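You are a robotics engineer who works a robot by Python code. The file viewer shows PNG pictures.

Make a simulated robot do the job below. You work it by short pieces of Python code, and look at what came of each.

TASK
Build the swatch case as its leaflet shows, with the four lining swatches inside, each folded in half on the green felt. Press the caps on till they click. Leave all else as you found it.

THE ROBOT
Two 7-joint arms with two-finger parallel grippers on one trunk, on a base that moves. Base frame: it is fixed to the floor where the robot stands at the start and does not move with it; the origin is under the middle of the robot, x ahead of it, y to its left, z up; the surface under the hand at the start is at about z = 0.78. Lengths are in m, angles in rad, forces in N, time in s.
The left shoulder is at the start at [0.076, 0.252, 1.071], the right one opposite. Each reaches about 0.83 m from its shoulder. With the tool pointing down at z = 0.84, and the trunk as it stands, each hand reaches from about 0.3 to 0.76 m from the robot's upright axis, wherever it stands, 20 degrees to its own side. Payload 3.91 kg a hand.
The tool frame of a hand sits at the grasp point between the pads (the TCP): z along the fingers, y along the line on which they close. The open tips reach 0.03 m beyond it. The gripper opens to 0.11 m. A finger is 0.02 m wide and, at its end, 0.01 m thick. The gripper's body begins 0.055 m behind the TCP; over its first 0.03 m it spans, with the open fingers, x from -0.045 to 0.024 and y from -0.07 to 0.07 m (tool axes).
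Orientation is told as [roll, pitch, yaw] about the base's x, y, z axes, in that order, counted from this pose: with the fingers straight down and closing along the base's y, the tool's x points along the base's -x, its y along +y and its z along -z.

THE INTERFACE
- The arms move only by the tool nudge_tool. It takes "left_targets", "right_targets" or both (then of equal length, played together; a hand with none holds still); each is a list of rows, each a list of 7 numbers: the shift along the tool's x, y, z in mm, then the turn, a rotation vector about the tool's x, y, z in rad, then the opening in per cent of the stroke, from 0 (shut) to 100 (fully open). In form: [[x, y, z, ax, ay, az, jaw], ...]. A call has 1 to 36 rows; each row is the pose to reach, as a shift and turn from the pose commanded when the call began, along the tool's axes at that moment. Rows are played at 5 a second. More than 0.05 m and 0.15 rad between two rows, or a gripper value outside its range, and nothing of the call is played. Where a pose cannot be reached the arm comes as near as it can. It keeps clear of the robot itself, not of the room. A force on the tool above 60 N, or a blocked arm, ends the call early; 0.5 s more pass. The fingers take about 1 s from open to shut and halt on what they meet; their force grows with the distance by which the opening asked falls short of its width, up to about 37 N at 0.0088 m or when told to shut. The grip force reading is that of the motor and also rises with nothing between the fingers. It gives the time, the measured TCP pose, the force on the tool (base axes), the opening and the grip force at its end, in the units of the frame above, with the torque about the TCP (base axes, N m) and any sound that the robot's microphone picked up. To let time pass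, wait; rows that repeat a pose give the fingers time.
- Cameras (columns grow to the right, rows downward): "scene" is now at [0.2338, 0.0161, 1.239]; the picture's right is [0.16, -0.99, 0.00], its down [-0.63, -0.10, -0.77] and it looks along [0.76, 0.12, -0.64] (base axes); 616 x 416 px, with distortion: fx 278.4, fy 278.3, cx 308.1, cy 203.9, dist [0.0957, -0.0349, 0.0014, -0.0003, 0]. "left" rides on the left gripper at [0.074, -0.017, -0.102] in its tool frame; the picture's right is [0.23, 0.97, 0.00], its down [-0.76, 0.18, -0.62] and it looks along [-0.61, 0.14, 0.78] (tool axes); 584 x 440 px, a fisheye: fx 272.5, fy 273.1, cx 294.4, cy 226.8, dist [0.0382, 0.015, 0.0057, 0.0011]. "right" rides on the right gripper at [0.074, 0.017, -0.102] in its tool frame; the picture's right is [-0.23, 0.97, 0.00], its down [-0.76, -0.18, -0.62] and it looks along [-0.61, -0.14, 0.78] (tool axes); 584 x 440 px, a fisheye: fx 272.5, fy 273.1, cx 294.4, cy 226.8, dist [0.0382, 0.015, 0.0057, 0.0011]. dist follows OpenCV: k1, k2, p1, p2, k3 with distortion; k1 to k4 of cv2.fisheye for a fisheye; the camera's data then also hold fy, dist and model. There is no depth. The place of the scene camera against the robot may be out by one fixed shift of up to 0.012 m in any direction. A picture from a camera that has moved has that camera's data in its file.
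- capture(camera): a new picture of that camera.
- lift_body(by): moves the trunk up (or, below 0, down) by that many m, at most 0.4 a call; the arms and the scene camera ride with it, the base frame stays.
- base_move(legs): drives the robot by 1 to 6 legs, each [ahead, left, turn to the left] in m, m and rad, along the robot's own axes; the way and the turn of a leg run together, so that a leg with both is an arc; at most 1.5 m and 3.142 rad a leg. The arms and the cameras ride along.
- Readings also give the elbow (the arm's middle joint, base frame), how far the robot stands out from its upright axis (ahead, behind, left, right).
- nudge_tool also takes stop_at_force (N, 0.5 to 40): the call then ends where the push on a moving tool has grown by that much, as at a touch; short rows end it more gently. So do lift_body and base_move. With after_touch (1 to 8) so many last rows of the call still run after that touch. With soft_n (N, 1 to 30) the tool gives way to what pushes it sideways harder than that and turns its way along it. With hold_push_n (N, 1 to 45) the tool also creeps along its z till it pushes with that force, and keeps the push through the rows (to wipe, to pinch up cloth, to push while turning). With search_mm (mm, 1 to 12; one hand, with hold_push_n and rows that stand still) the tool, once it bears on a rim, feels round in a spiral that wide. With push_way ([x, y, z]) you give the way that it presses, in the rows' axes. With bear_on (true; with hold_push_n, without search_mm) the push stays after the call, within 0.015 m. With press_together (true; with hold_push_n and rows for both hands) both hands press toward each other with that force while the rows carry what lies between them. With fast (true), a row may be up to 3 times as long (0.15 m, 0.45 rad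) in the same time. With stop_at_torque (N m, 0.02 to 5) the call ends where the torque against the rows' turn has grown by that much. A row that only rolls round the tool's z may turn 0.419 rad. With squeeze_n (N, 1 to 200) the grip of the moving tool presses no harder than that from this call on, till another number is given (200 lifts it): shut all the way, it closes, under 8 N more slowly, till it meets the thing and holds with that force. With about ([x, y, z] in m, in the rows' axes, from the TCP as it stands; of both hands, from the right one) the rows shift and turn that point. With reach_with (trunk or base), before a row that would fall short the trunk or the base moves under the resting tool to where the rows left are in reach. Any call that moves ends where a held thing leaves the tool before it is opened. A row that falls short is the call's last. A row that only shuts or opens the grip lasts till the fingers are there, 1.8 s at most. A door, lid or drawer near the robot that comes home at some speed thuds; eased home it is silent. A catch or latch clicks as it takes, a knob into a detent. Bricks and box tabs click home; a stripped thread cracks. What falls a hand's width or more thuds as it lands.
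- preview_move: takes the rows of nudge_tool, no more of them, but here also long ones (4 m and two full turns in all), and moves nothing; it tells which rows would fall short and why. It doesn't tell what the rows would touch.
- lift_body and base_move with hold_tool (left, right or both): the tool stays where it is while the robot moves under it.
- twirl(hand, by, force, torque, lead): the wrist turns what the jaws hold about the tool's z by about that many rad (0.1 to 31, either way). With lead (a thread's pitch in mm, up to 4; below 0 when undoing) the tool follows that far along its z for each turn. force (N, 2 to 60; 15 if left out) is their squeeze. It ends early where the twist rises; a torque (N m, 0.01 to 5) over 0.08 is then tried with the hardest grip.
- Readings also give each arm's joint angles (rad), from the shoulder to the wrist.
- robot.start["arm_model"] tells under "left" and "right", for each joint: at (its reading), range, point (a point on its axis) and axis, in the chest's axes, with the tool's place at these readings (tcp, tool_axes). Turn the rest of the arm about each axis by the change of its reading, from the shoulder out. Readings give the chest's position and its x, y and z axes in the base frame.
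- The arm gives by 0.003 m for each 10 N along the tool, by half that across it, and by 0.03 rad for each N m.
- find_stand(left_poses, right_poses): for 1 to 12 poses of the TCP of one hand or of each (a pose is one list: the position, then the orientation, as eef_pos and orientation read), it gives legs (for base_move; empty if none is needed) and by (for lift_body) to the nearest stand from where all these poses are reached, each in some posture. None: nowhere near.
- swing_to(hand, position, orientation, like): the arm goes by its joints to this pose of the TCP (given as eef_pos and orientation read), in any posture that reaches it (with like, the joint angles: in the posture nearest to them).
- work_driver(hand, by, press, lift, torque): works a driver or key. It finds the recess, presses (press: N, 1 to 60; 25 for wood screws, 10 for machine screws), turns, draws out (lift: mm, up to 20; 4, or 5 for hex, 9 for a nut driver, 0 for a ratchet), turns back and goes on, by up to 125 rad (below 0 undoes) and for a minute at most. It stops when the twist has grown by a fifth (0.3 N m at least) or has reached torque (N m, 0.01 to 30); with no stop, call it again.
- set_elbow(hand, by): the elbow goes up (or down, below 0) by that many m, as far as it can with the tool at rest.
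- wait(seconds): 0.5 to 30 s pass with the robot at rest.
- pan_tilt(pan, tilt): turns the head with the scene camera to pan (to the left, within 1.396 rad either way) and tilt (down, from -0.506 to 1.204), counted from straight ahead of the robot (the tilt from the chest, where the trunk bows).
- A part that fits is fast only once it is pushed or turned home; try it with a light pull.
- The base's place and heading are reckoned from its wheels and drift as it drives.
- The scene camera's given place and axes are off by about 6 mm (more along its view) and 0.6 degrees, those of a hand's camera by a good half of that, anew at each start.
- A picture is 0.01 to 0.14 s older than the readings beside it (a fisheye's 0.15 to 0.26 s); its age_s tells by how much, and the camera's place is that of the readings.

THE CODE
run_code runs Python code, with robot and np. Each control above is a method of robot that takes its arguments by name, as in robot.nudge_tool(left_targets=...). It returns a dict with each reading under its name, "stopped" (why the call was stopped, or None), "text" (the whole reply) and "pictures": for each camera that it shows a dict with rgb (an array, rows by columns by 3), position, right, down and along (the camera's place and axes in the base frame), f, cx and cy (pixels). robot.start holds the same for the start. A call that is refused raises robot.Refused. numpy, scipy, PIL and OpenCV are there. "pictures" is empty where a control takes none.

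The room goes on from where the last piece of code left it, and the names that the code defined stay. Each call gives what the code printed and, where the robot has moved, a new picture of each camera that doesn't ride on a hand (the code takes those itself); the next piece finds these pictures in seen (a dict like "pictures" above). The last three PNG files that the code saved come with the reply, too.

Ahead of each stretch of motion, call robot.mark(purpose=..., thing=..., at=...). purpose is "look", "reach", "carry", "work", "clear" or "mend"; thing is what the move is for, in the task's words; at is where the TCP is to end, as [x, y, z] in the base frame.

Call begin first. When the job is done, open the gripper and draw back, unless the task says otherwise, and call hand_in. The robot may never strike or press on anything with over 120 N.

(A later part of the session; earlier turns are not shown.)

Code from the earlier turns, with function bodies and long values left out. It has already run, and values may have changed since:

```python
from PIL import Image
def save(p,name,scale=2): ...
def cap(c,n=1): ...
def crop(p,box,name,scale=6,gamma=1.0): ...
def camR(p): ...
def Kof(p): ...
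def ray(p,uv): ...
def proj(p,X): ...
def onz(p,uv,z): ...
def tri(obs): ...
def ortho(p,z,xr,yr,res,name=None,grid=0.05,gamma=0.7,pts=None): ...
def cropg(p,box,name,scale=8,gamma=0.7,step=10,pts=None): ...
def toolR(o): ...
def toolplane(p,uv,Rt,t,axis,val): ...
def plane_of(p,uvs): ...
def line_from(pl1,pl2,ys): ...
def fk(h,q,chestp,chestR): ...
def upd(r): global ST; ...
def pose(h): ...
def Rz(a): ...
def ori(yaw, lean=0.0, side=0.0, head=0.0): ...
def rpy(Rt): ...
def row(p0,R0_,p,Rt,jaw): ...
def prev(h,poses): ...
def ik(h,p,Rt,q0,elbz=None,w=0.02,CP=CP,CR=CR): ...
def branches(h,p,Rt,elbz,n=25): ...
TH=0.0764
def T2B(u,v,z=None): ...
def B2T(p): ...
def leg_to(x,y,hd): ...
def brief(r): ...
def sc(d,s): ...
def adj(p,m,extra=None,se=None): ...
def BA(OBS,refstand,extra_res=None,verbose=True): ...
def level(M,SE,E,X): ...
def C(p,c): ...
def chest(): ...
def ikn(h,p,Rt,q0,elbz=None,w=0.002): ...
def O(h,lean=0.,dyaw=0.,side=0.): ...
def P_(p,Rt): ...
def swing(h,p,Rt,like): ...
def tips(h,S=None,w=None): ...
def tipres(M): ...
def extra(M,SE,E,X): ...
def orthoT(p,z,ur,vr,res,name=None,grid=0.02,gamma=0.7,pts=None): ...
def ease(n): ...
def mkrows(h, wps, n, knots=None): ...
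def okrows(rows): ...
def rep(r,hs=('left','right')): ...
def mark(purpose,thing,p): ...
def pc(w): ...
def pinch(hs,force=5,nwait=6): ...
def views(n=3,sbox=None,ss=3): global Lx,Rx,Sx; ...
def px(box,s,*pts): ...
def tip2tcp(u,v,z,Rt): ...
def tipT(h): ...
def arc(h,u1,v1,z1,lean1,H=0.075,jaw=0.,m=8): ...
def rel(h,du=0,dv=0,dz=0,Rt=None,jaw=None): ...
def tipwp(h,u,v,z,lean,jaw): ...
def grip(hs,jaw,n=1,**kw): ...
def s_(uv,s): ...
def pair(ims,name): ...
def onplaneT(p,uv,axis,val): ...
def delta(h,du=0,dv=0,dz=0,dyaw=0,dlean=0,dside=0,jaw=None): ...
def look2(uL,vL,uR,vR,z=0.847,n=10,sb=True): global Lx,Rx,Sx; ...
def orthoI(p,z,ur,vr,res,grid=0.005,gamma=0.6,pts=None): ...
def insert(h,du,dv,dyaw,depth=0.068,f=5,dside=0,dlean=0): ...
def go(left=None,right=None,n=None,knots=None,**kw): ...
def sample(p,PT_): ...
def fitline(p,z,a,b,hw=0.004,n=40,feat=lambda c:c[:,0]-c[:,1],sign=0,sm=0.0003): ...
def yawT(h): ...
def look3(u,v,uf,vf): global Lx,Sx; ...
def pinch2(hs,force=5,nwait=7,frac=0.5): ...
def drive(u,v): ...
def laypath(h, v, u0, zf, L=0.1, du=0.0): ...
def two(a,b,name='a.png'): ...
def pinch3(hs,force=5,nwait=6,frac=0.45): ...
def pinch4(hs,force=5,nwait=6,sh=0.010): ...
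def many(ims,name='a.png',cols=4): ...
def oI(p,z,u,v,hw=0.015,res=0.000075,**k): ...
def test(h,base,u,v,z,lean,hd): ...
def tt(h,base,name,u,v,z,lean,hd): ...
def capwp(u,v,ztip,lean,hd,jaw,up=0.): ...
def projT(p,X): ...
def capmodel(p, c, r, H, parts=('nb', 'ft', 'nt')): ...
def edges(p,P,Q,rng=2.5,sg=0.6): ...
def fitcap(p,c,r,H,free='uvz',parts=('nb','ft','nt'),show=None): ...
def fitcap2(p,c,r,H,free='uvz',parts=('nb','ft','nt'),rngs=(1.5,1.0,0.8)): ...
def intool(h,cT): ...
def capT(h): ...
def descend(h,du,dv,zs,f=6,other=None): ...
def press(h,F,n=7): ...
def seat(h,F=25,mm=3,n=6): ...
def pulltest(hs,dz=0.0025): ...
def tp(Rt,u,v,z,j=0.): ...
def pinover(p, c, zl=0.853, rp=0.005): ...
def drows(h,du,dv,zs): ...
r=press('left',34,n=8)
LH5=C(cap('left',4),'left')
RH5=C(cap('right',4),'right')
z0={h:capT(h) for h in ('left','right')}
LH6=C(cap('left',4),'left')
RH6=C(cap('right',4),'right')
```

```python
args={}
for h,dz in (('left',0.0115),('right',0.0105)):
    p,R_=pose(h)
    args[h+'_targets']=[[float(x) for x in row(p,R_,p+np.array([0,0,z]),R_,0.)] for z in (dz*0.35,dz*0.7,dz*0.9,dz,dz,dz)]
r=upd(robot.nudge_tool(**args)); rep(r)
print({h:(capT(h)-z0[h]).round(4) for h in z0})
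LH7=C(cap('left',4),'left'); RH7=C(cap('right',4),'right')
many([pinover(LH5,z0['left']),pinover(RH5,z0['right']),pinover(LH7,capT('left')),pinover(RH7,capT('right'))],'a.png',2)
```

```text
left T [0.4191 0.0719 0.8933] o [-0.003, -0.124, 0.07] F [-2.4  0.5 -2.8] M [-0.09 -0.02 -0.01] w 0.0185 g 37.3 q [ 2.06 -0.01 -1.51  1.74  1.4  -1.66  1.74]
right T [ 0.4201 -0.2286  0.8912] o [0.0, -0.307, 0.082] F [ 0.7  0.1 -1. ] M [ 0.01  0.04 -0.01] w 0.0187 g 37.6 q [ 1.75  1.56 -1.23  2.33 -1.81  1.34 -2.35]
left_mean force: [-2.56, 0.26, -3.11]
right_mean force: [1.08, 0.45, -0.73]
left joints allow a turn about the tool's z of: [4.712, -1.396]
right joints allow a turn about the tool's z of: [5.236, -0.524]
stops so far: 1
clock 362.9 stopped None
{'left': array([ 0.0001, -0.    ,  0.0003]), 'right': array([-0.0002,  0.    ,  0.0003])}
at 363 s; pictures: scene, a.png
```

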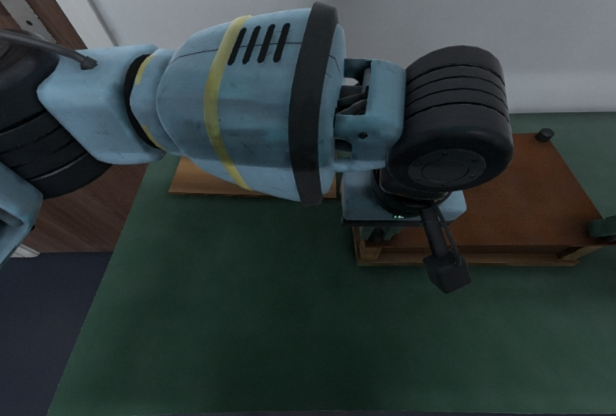

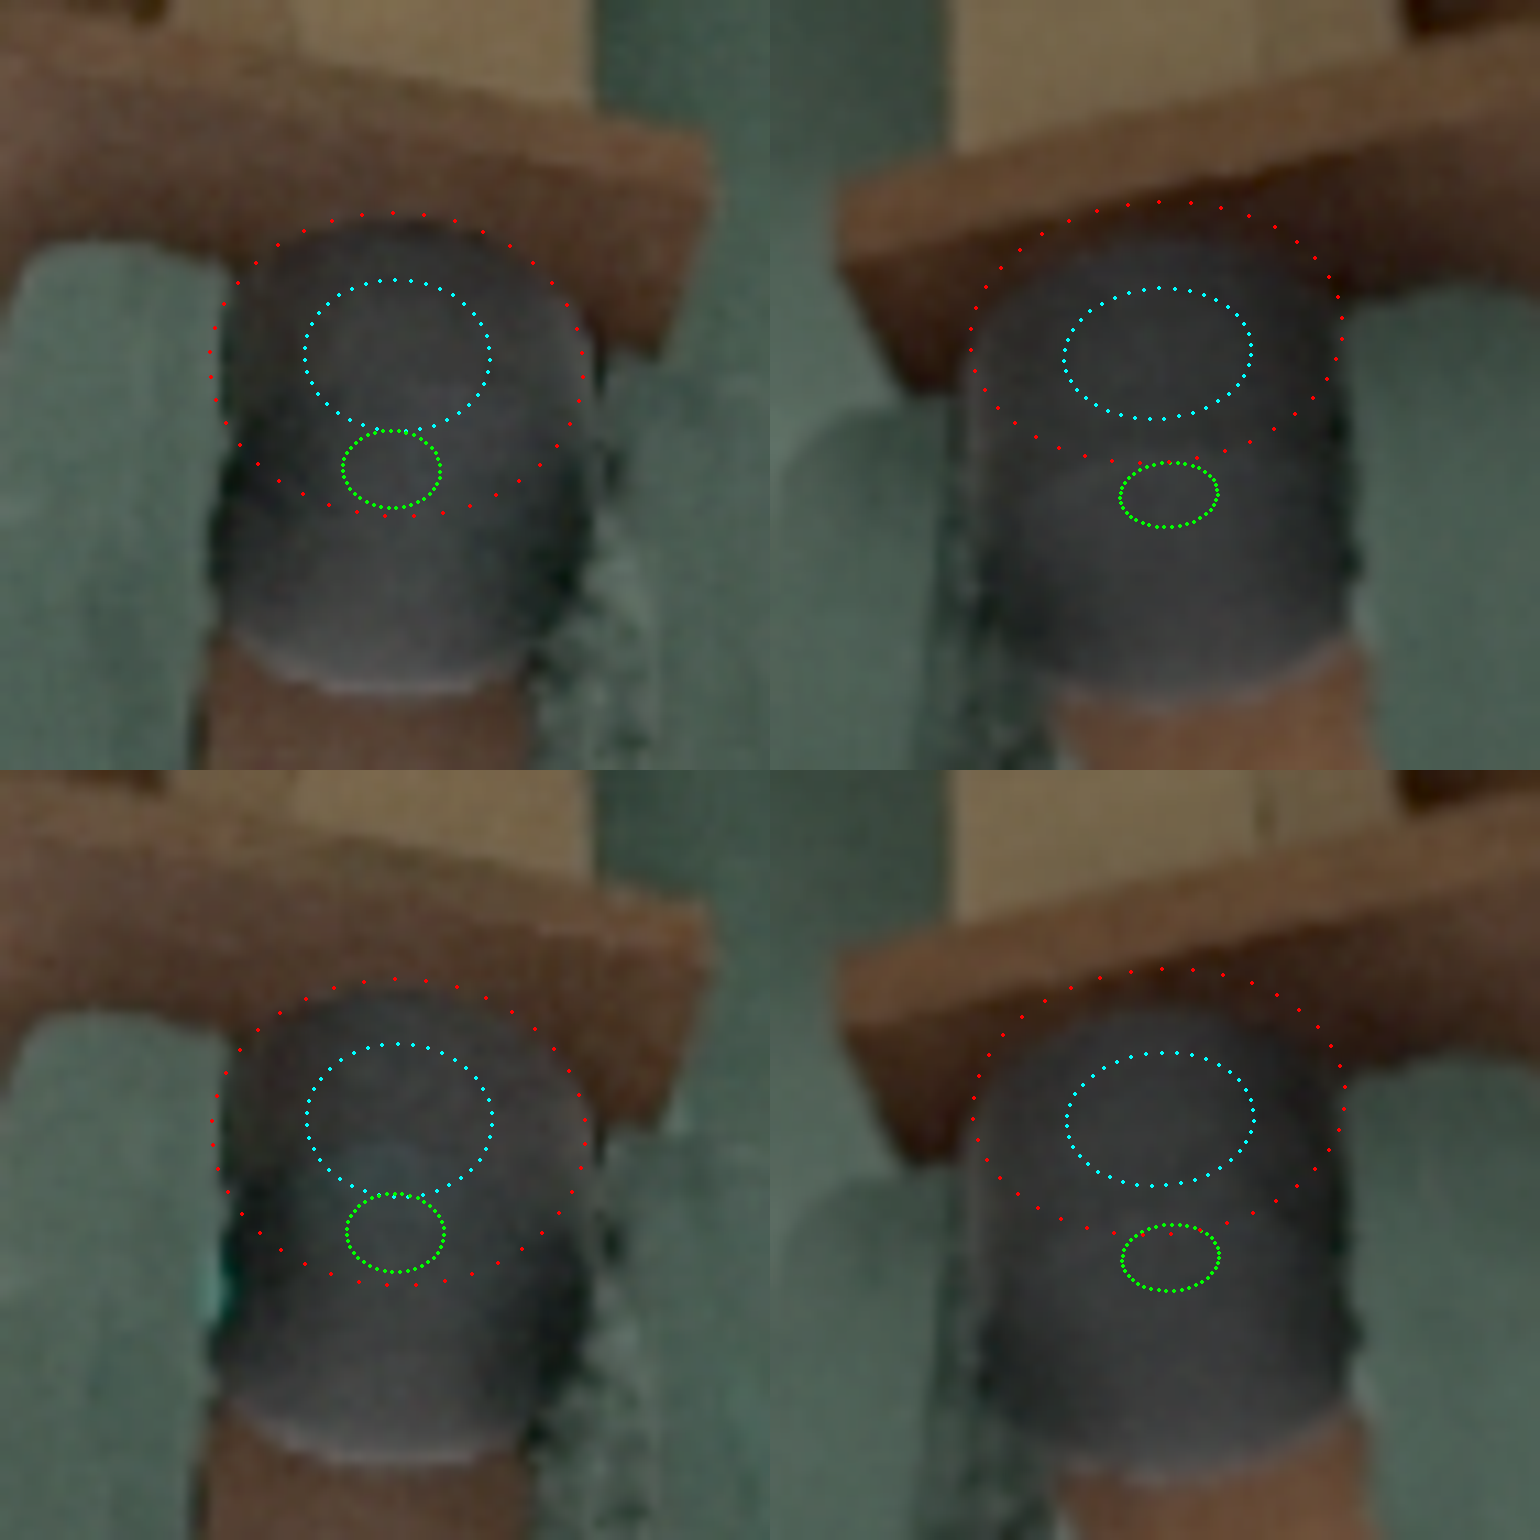

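```python
args={}
for h,dz in (('left',-0.0015),('right',0.0025)):
    p,R_=pose(h)
    args[h+'_targets']=[[float(x) for x in row(p,R_,p+np.array([0,0,z]),R_,0.)] for z in (dz*0.6,dz,dz,dz)]
mark('work','black cap',delta('right',0,0,0.002)[0])
r=upd(robot.nudge_tool(**args)); rep(r)
print({h:(capT(h)-z0[h]).round(4) for h in z0})
Sx=C(cap('scene',4),'scene'); Lx=C(cap('left',4),'left'); Rx=C(cap('right',4),'right')
many([orthoI(Sx,0.7725,(0.35,0.85),(-0.40,0.30),0.0007,0.05)],'a.png',1)
many([orthoI(Lx,0.7725,(0.35,0.85),(-0.2,0.30),0.0007,0.05),orthoI(Rx,0.7725,(0.35,0.85),(-0.5,0.0),0.0007,0.05)],'b.png',2)
```

```text
left T [0.4194 0.0717 0.8935] o [-0.003, -0.122, 0.07] F [-3.3  1.1  1.8] M [-0.07  0.04  0.02] w 0.0185 g 36.6 q [ 2.06 -0.01 -1.51  1.74  1.4  -1.66  1.74]
right T [ 0.4207 -0.2289  0.8919] o [0.003, -0.304, 0.08] F [ 1.7 -0.1 -6.3] M [ 0.12  0.11 -0.01] w 0.0187 g 37.3 q [ 1.75  1.56 -1.23  2.33 -1.8   1.34 -2.35]
left_mean force: [-3.38, 0.83, 1.77]
right_mean force: [1.61, 0.11, -6.19]
left joints allow a turn about the tool's z of: [4.712, -1.396]
right joints allow a turn about the tool's z of: [5.236, -0.524]
stops so far: 1
clock 363.8 stopped None
{'left': array([ 0.0003, -0.0002,  0.0005]), 'right': array([ 0.0003, -0.0001,  0.001 ])}
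at 364 s; pictures: scene, a.png, b.png
```

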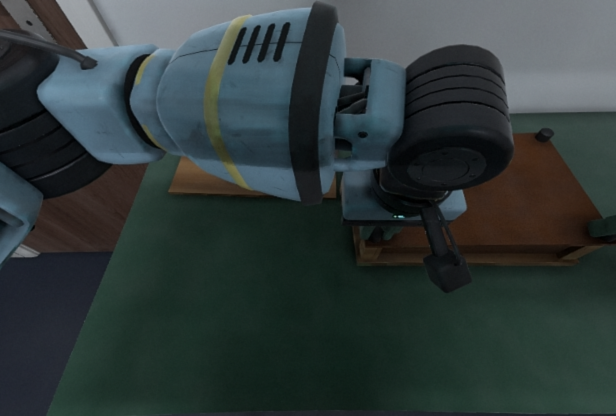

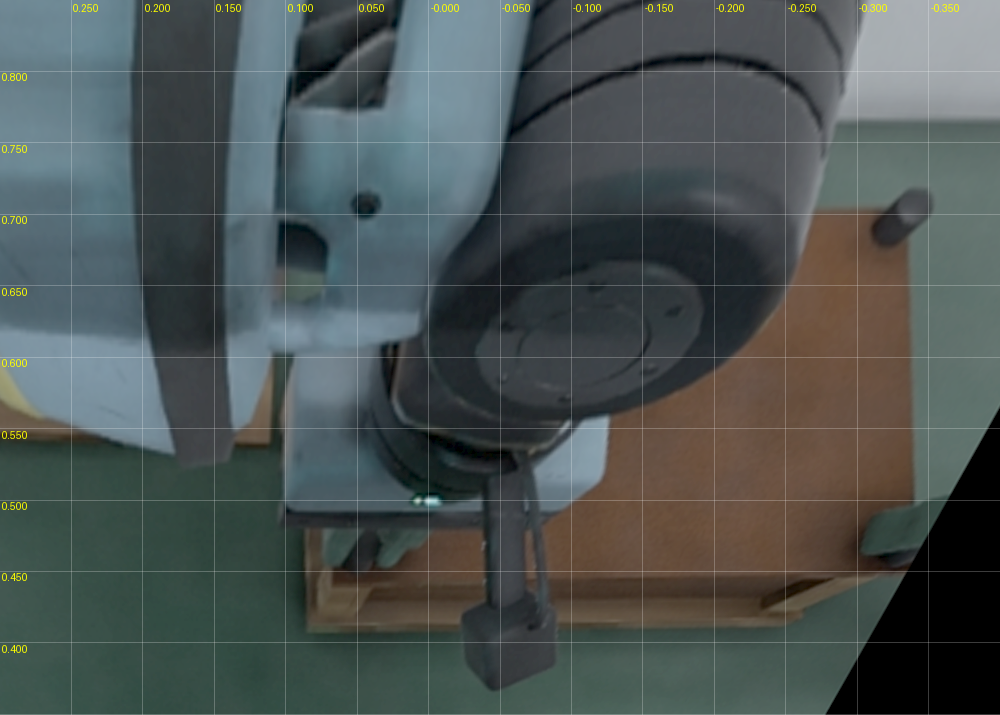

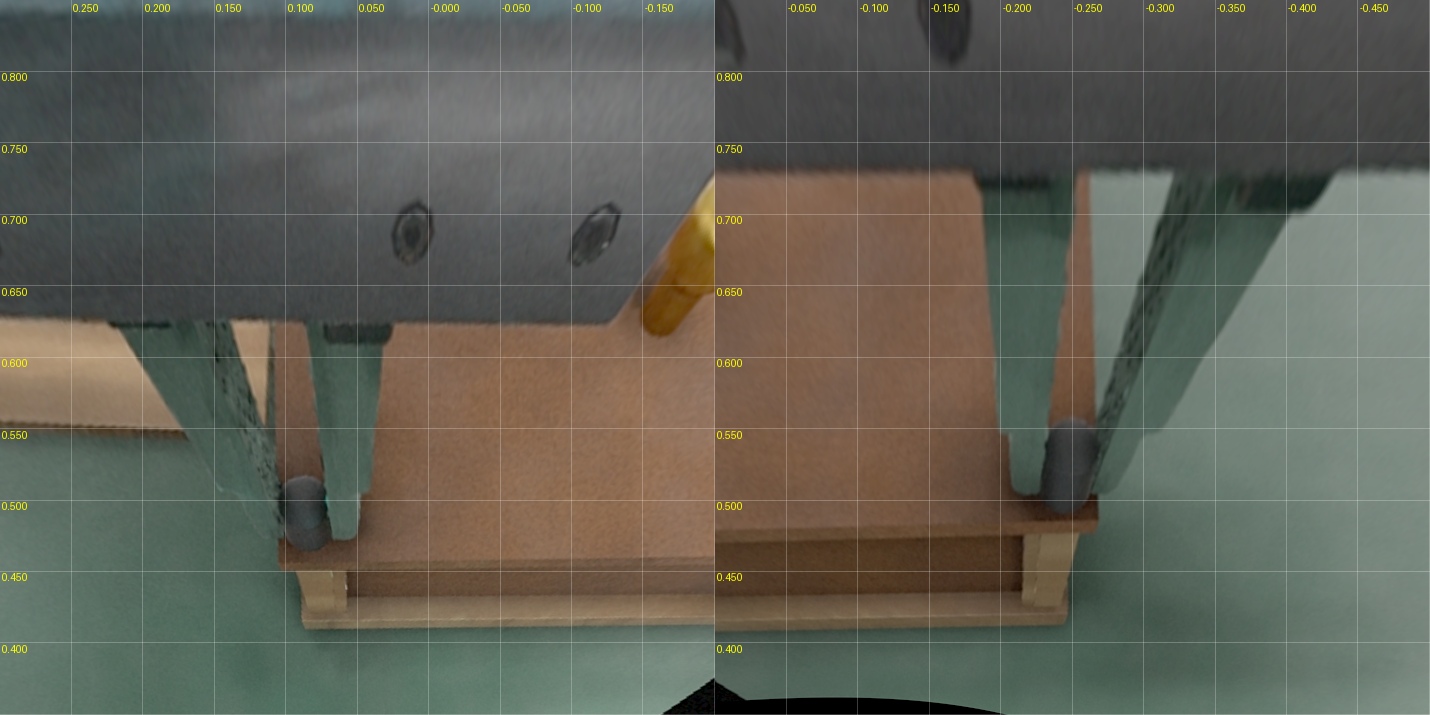

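```python
s=ease(11)
args={}
for h,du,dz in (('left',0.1165,0.0003),('right',0.1160,-0.0024)):
    p,R_=pose(h); rows=[]
    for i,k in enumerate(s):
        rows.append([float(x) for x in row(p,R_,p+T2B(du*k,-0.002*k,dz*min(1,(i+1)/1.5)),R_,0.)])
    args[h+'_targets']=rows
print(robot.preview_move(**args)['text'][:300])
robot.mark(purpose='carry',thing='swatch case',at=[round(float(x),4) for x in delta('right',0.116,-0.002,0)[0]])
r=upd(robot.nudge_tool(**args)); rep(r)
print(capT('left'),capT('right'))
views(3)
```

```text
every row is in reach
left T [0.5356 0.0695 0.8927] o [-0.002, -0.122, 0.07] F [-2.9  0.  -0.9] M [-0.09  0.03  0.04] w 0.0185 g 36.8 q [ 2.06 -0.06 -1.49  1.3   1.38 -1.61  1.35]
right T [ 0.5363 -0.2313  0.8908] o [0.002, -0.302, 0.082] F [-2.  -0.8 -2.3] M [0.15 0.16 0.03] w 0.0187 g 36.9 q [ 1.77  1.24 -1.18  1.92 -1.83  1.42 -2.49]
left joints allow a turn about the tool's z of: [4.363, -1.745]
right joints allow a turn about the tool's z of: [5.411, -0.524]
stops so far: 1
clock 366.4 stopped None
[0.5394 0.0703 0.8539] [ 0.5418 -0.2323  0.8516]
at 367 s; pictures: scene, a.png, b.png
```

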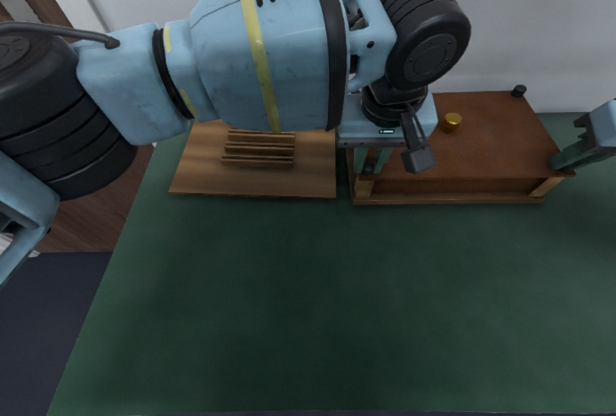

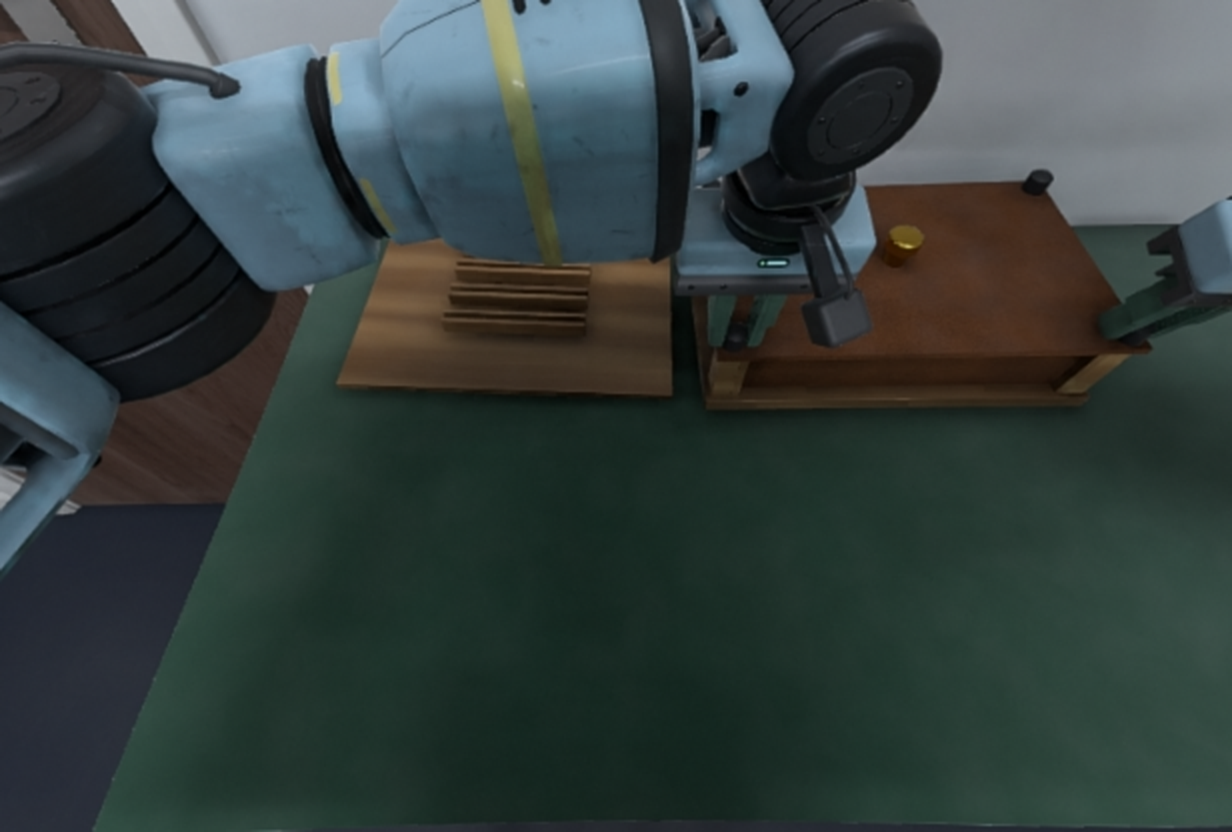

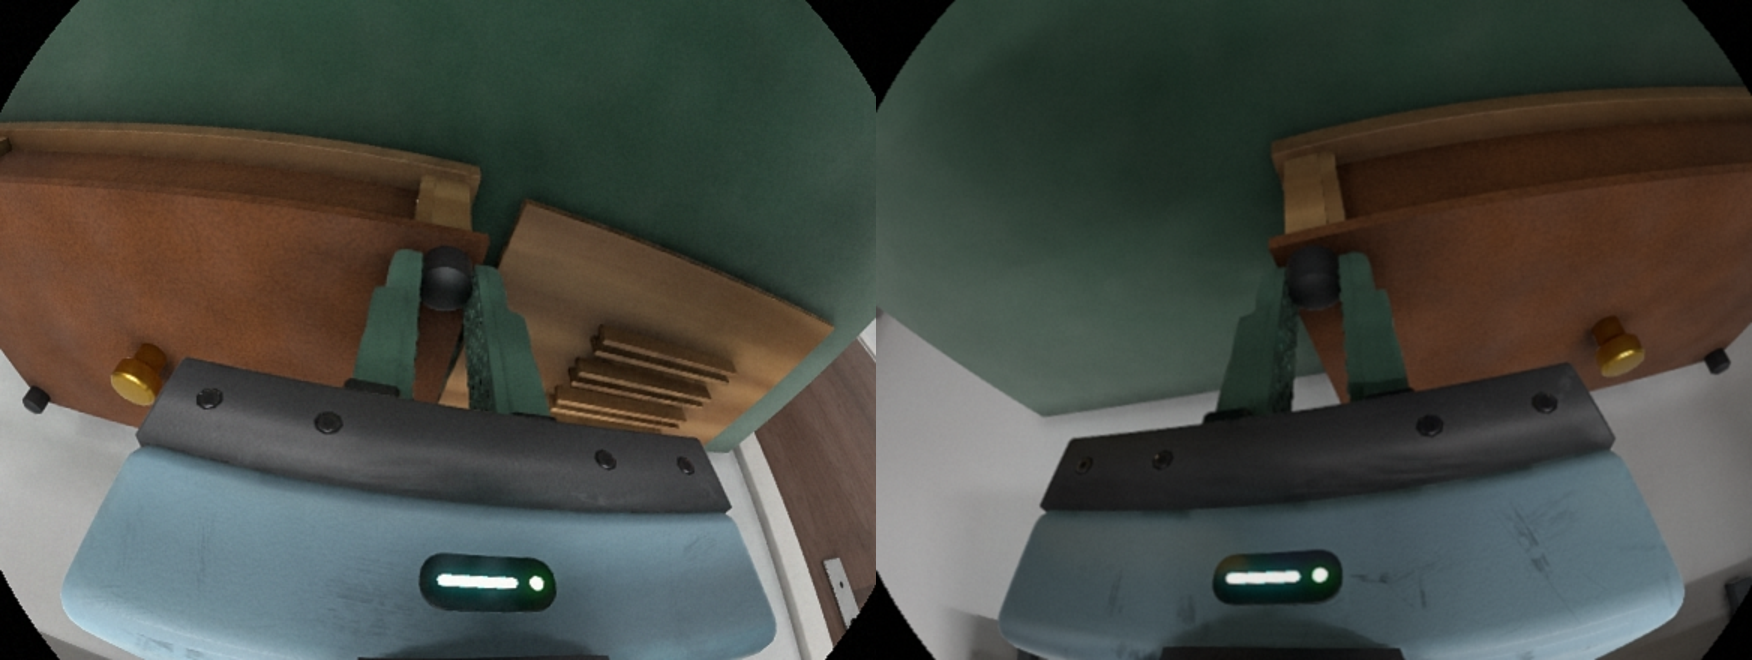

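```python
pL,RL=pose('left'); pR,RR=pose('right')
Lend=(T2B(0.40,0.44,0.97),ori(0,0.25,0,TH-0.1),0.09); Rend=(T2B(0.40,-0.30,0.97),ori(0,0.35,0,TH+0.1),0.09)
robot.mark(purpose='clear',thing='swatch case',at=[round(float(x),4) for x in Rend[0]])
grip(['left','right'],0.042)
pL,RL=pose('left'); pR,RR=pose('right')
Lw=[(pL+T2B(-0.006,0,0.03),RL,0.05),(T2B(0.46,0.20,0.96),ori(0,0.18,0,TH-0.04),0.075),Lend]
Rw=[(pR+T2B(-0.009,0,0.03),RR,0.05),(T2B(0.46,-0.26,0.955),ori(0,0.33,0,TH+0.05),0.075),Rend]
r=go(left=Lw,right=Rw,n=15,knots=np.array([0,0.16,0.52,1.0]))
views(4)
```

```text
left T [0.5368 0.0698 0.8927] o [-0.002, -0.122, 0.068] F [-0.2  0.1  0.1] M [-0.   -0.01  0.  ] w 0.0416 g 0.0 q [ 2.06 -0.06 -1.49  1.3   1.38 -1.61  1.35]
right T [ 0.5363 -0.2315  0.8907] o [0.005, -0.304, 0.082] F [0.8 0.3 0.7] M [-0.03  0.12  0.  ] w 0.0418 g 0.0 q [ 1.77  1.24 -1.18  1.92 -1.83  1.42 -2.49]
left_mean force: [-1.27, -0.21, -0.17]
right_mean force: [0.53, 0.19, 0.14]
left joints allow a turn about the tool's z of: [4.363, -1.745]
right joints allow a turn about the tool's z of: [5.585, -0.524]
stops so far: 1
clock 368.1 stopped None
left T [0.397  0.4389 0.9711] o [0.0, -0.253, -0.018] F [ 0.   0.  -0.2] M [ 0.02 -0.   -0.01] w 0.0884 g 0.1 q [ 2.07  1.23 -1.21  2.46  1.58 -1.68  1.13]
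right T [ 0.4004 -0.2978  0.9717] o [-0.007, -0.346, 0.175] F [1.  0.1 0. ] M [-0.    0.13  0.02] w 0.0896 g 0.1 q [ 1.83  1.77 -1.08  2.23 -1.53  1.39 -2.74]
left joints allow a turn about the tool's z of: [4.014, -1.745]
right joints allow a turn about the tool's z of: [5.76, -0.175]
stops so far: 1
clock 371.7 stopped None
at 372 s; pictures: scene, a.png, b.png
```

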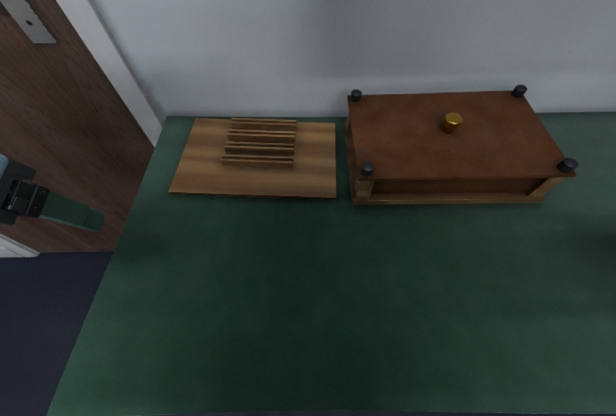

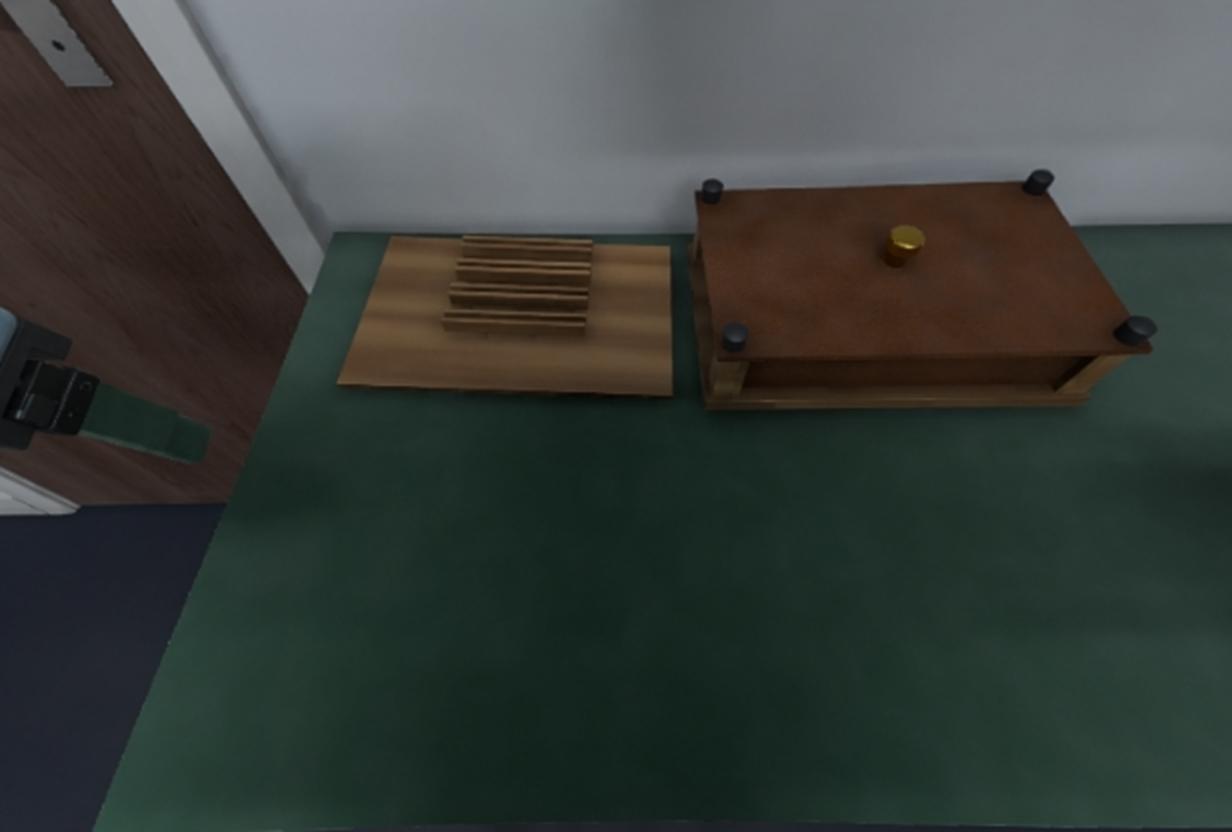

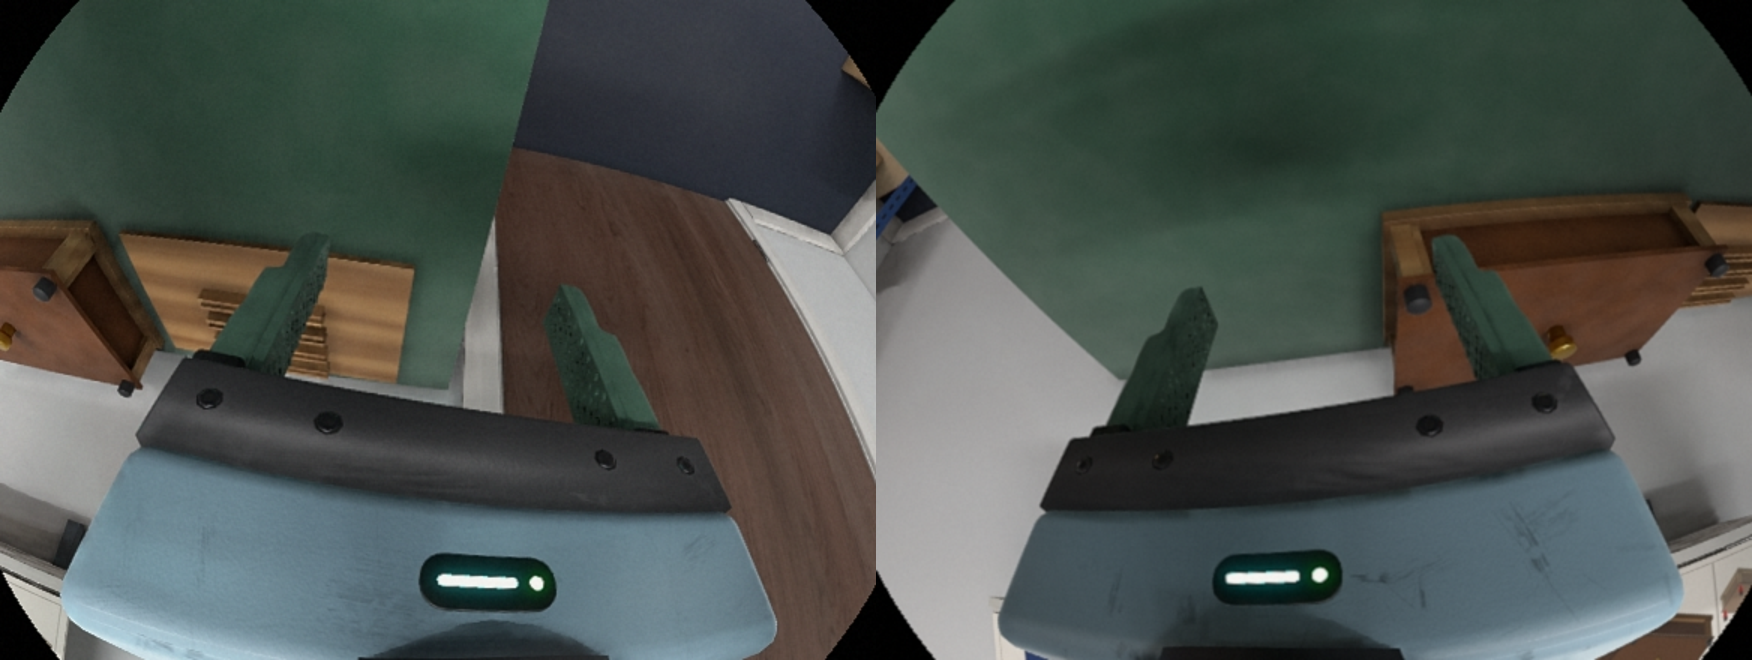

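```python
Sf=C(cap('scene',8),'scene')
S0=robot.start['pictures']['scene']
try: S0=C(S0,'scene')
except Exception as e: print(e)
many([orthoI(S0,0.7725,(0.2,0.85),(-0.65,0.55),0.0012,0.1),orthoI(Sf,0.7725,(0.2,0.85),(-0.65,0.55),0.0012,0.1)],'a.png',1)
g=(np.clip(Sf['rgb']/255.*1.3,0,1)**0.65*255).astype(np.uint8)
Image.fromarray(g).crop((335,75,590,215)).resize((255*6,140*6),Image.BICUBIC).save('b.png')
Image.fromarray(robot.start['pictures']['scene']['rgb']).resize((1232,832),Image.BICUBIC).save('c.png')
```

```text
at 372 s; pictures: a.png, b.png, c.png
```

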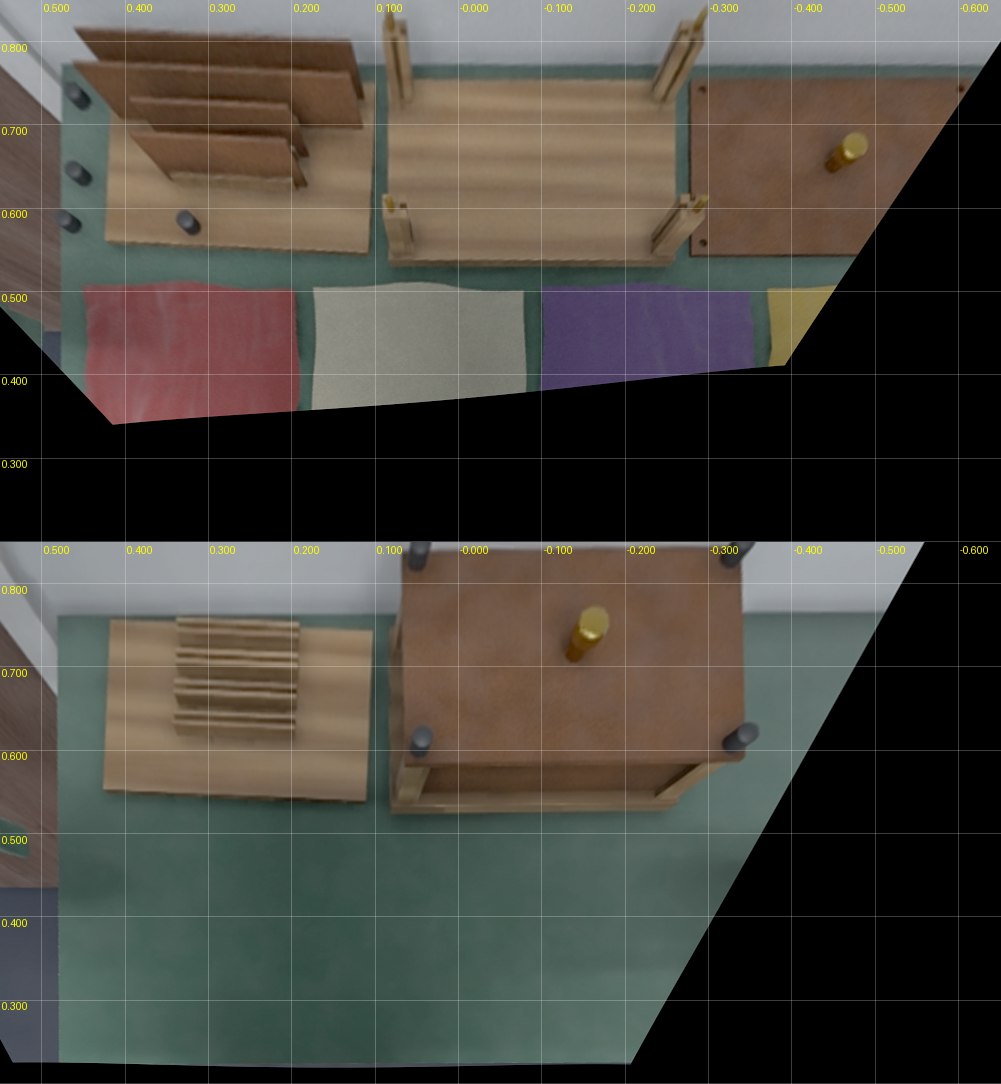

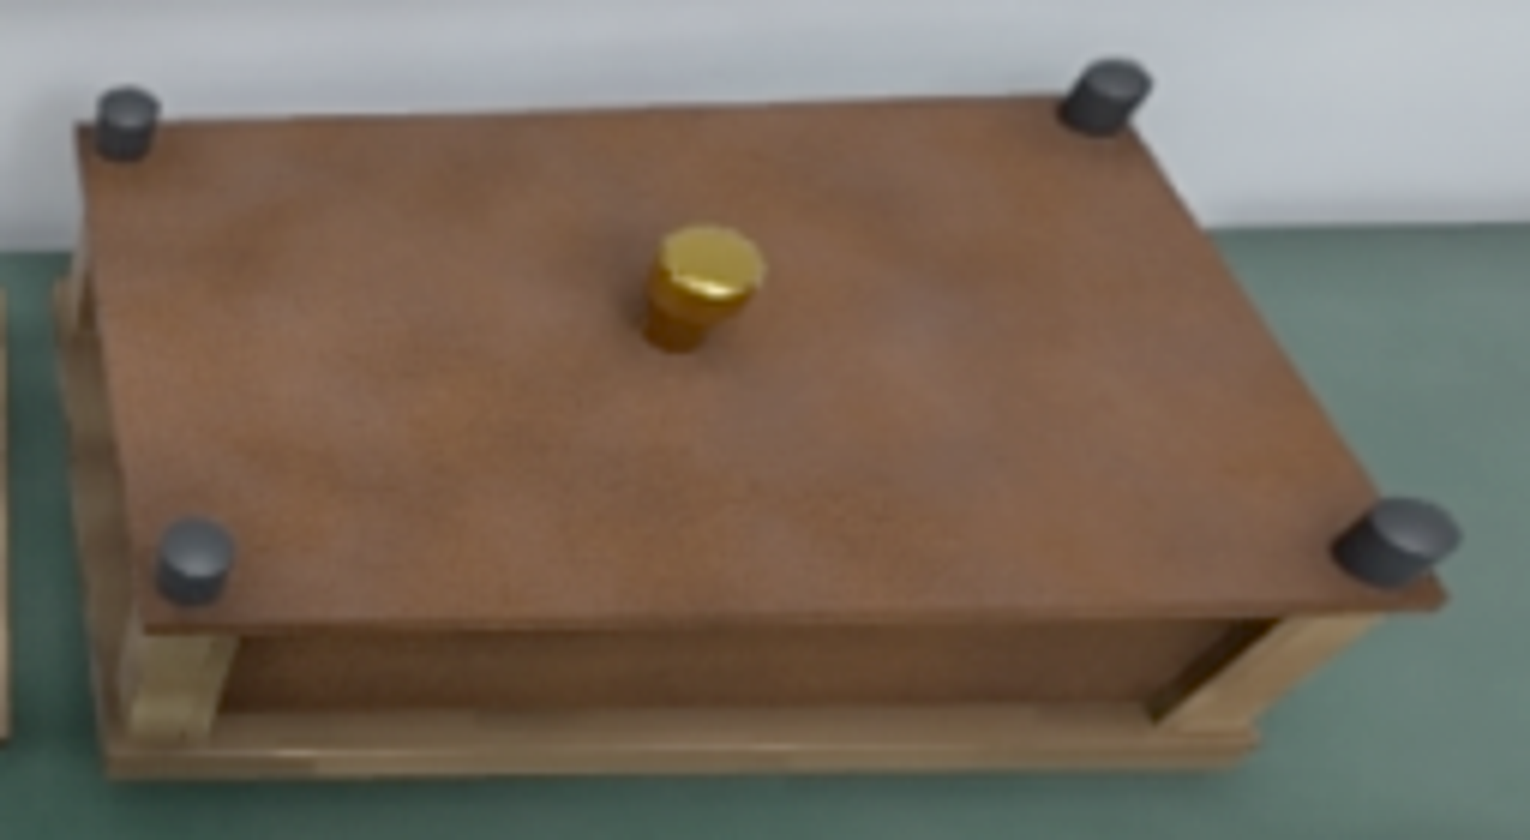

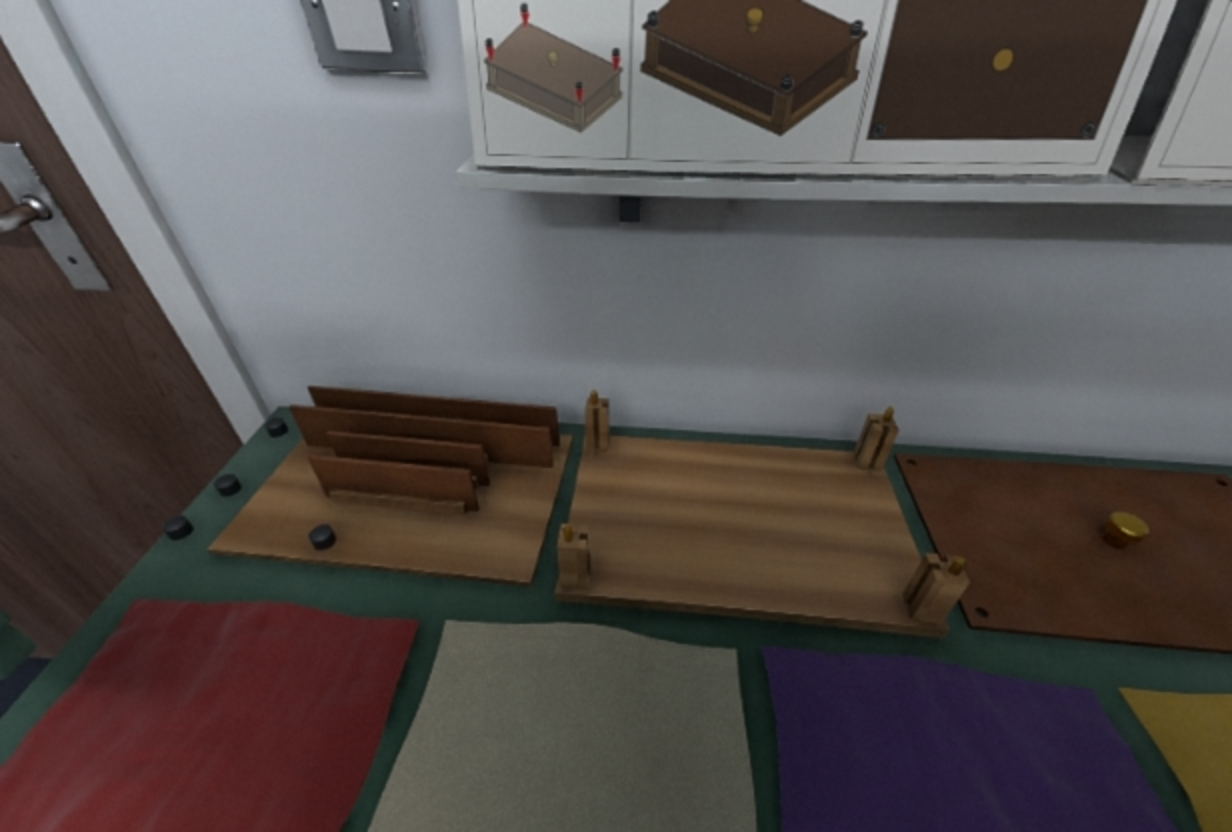

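Request:
hand_in()

```text
Handed in.
```

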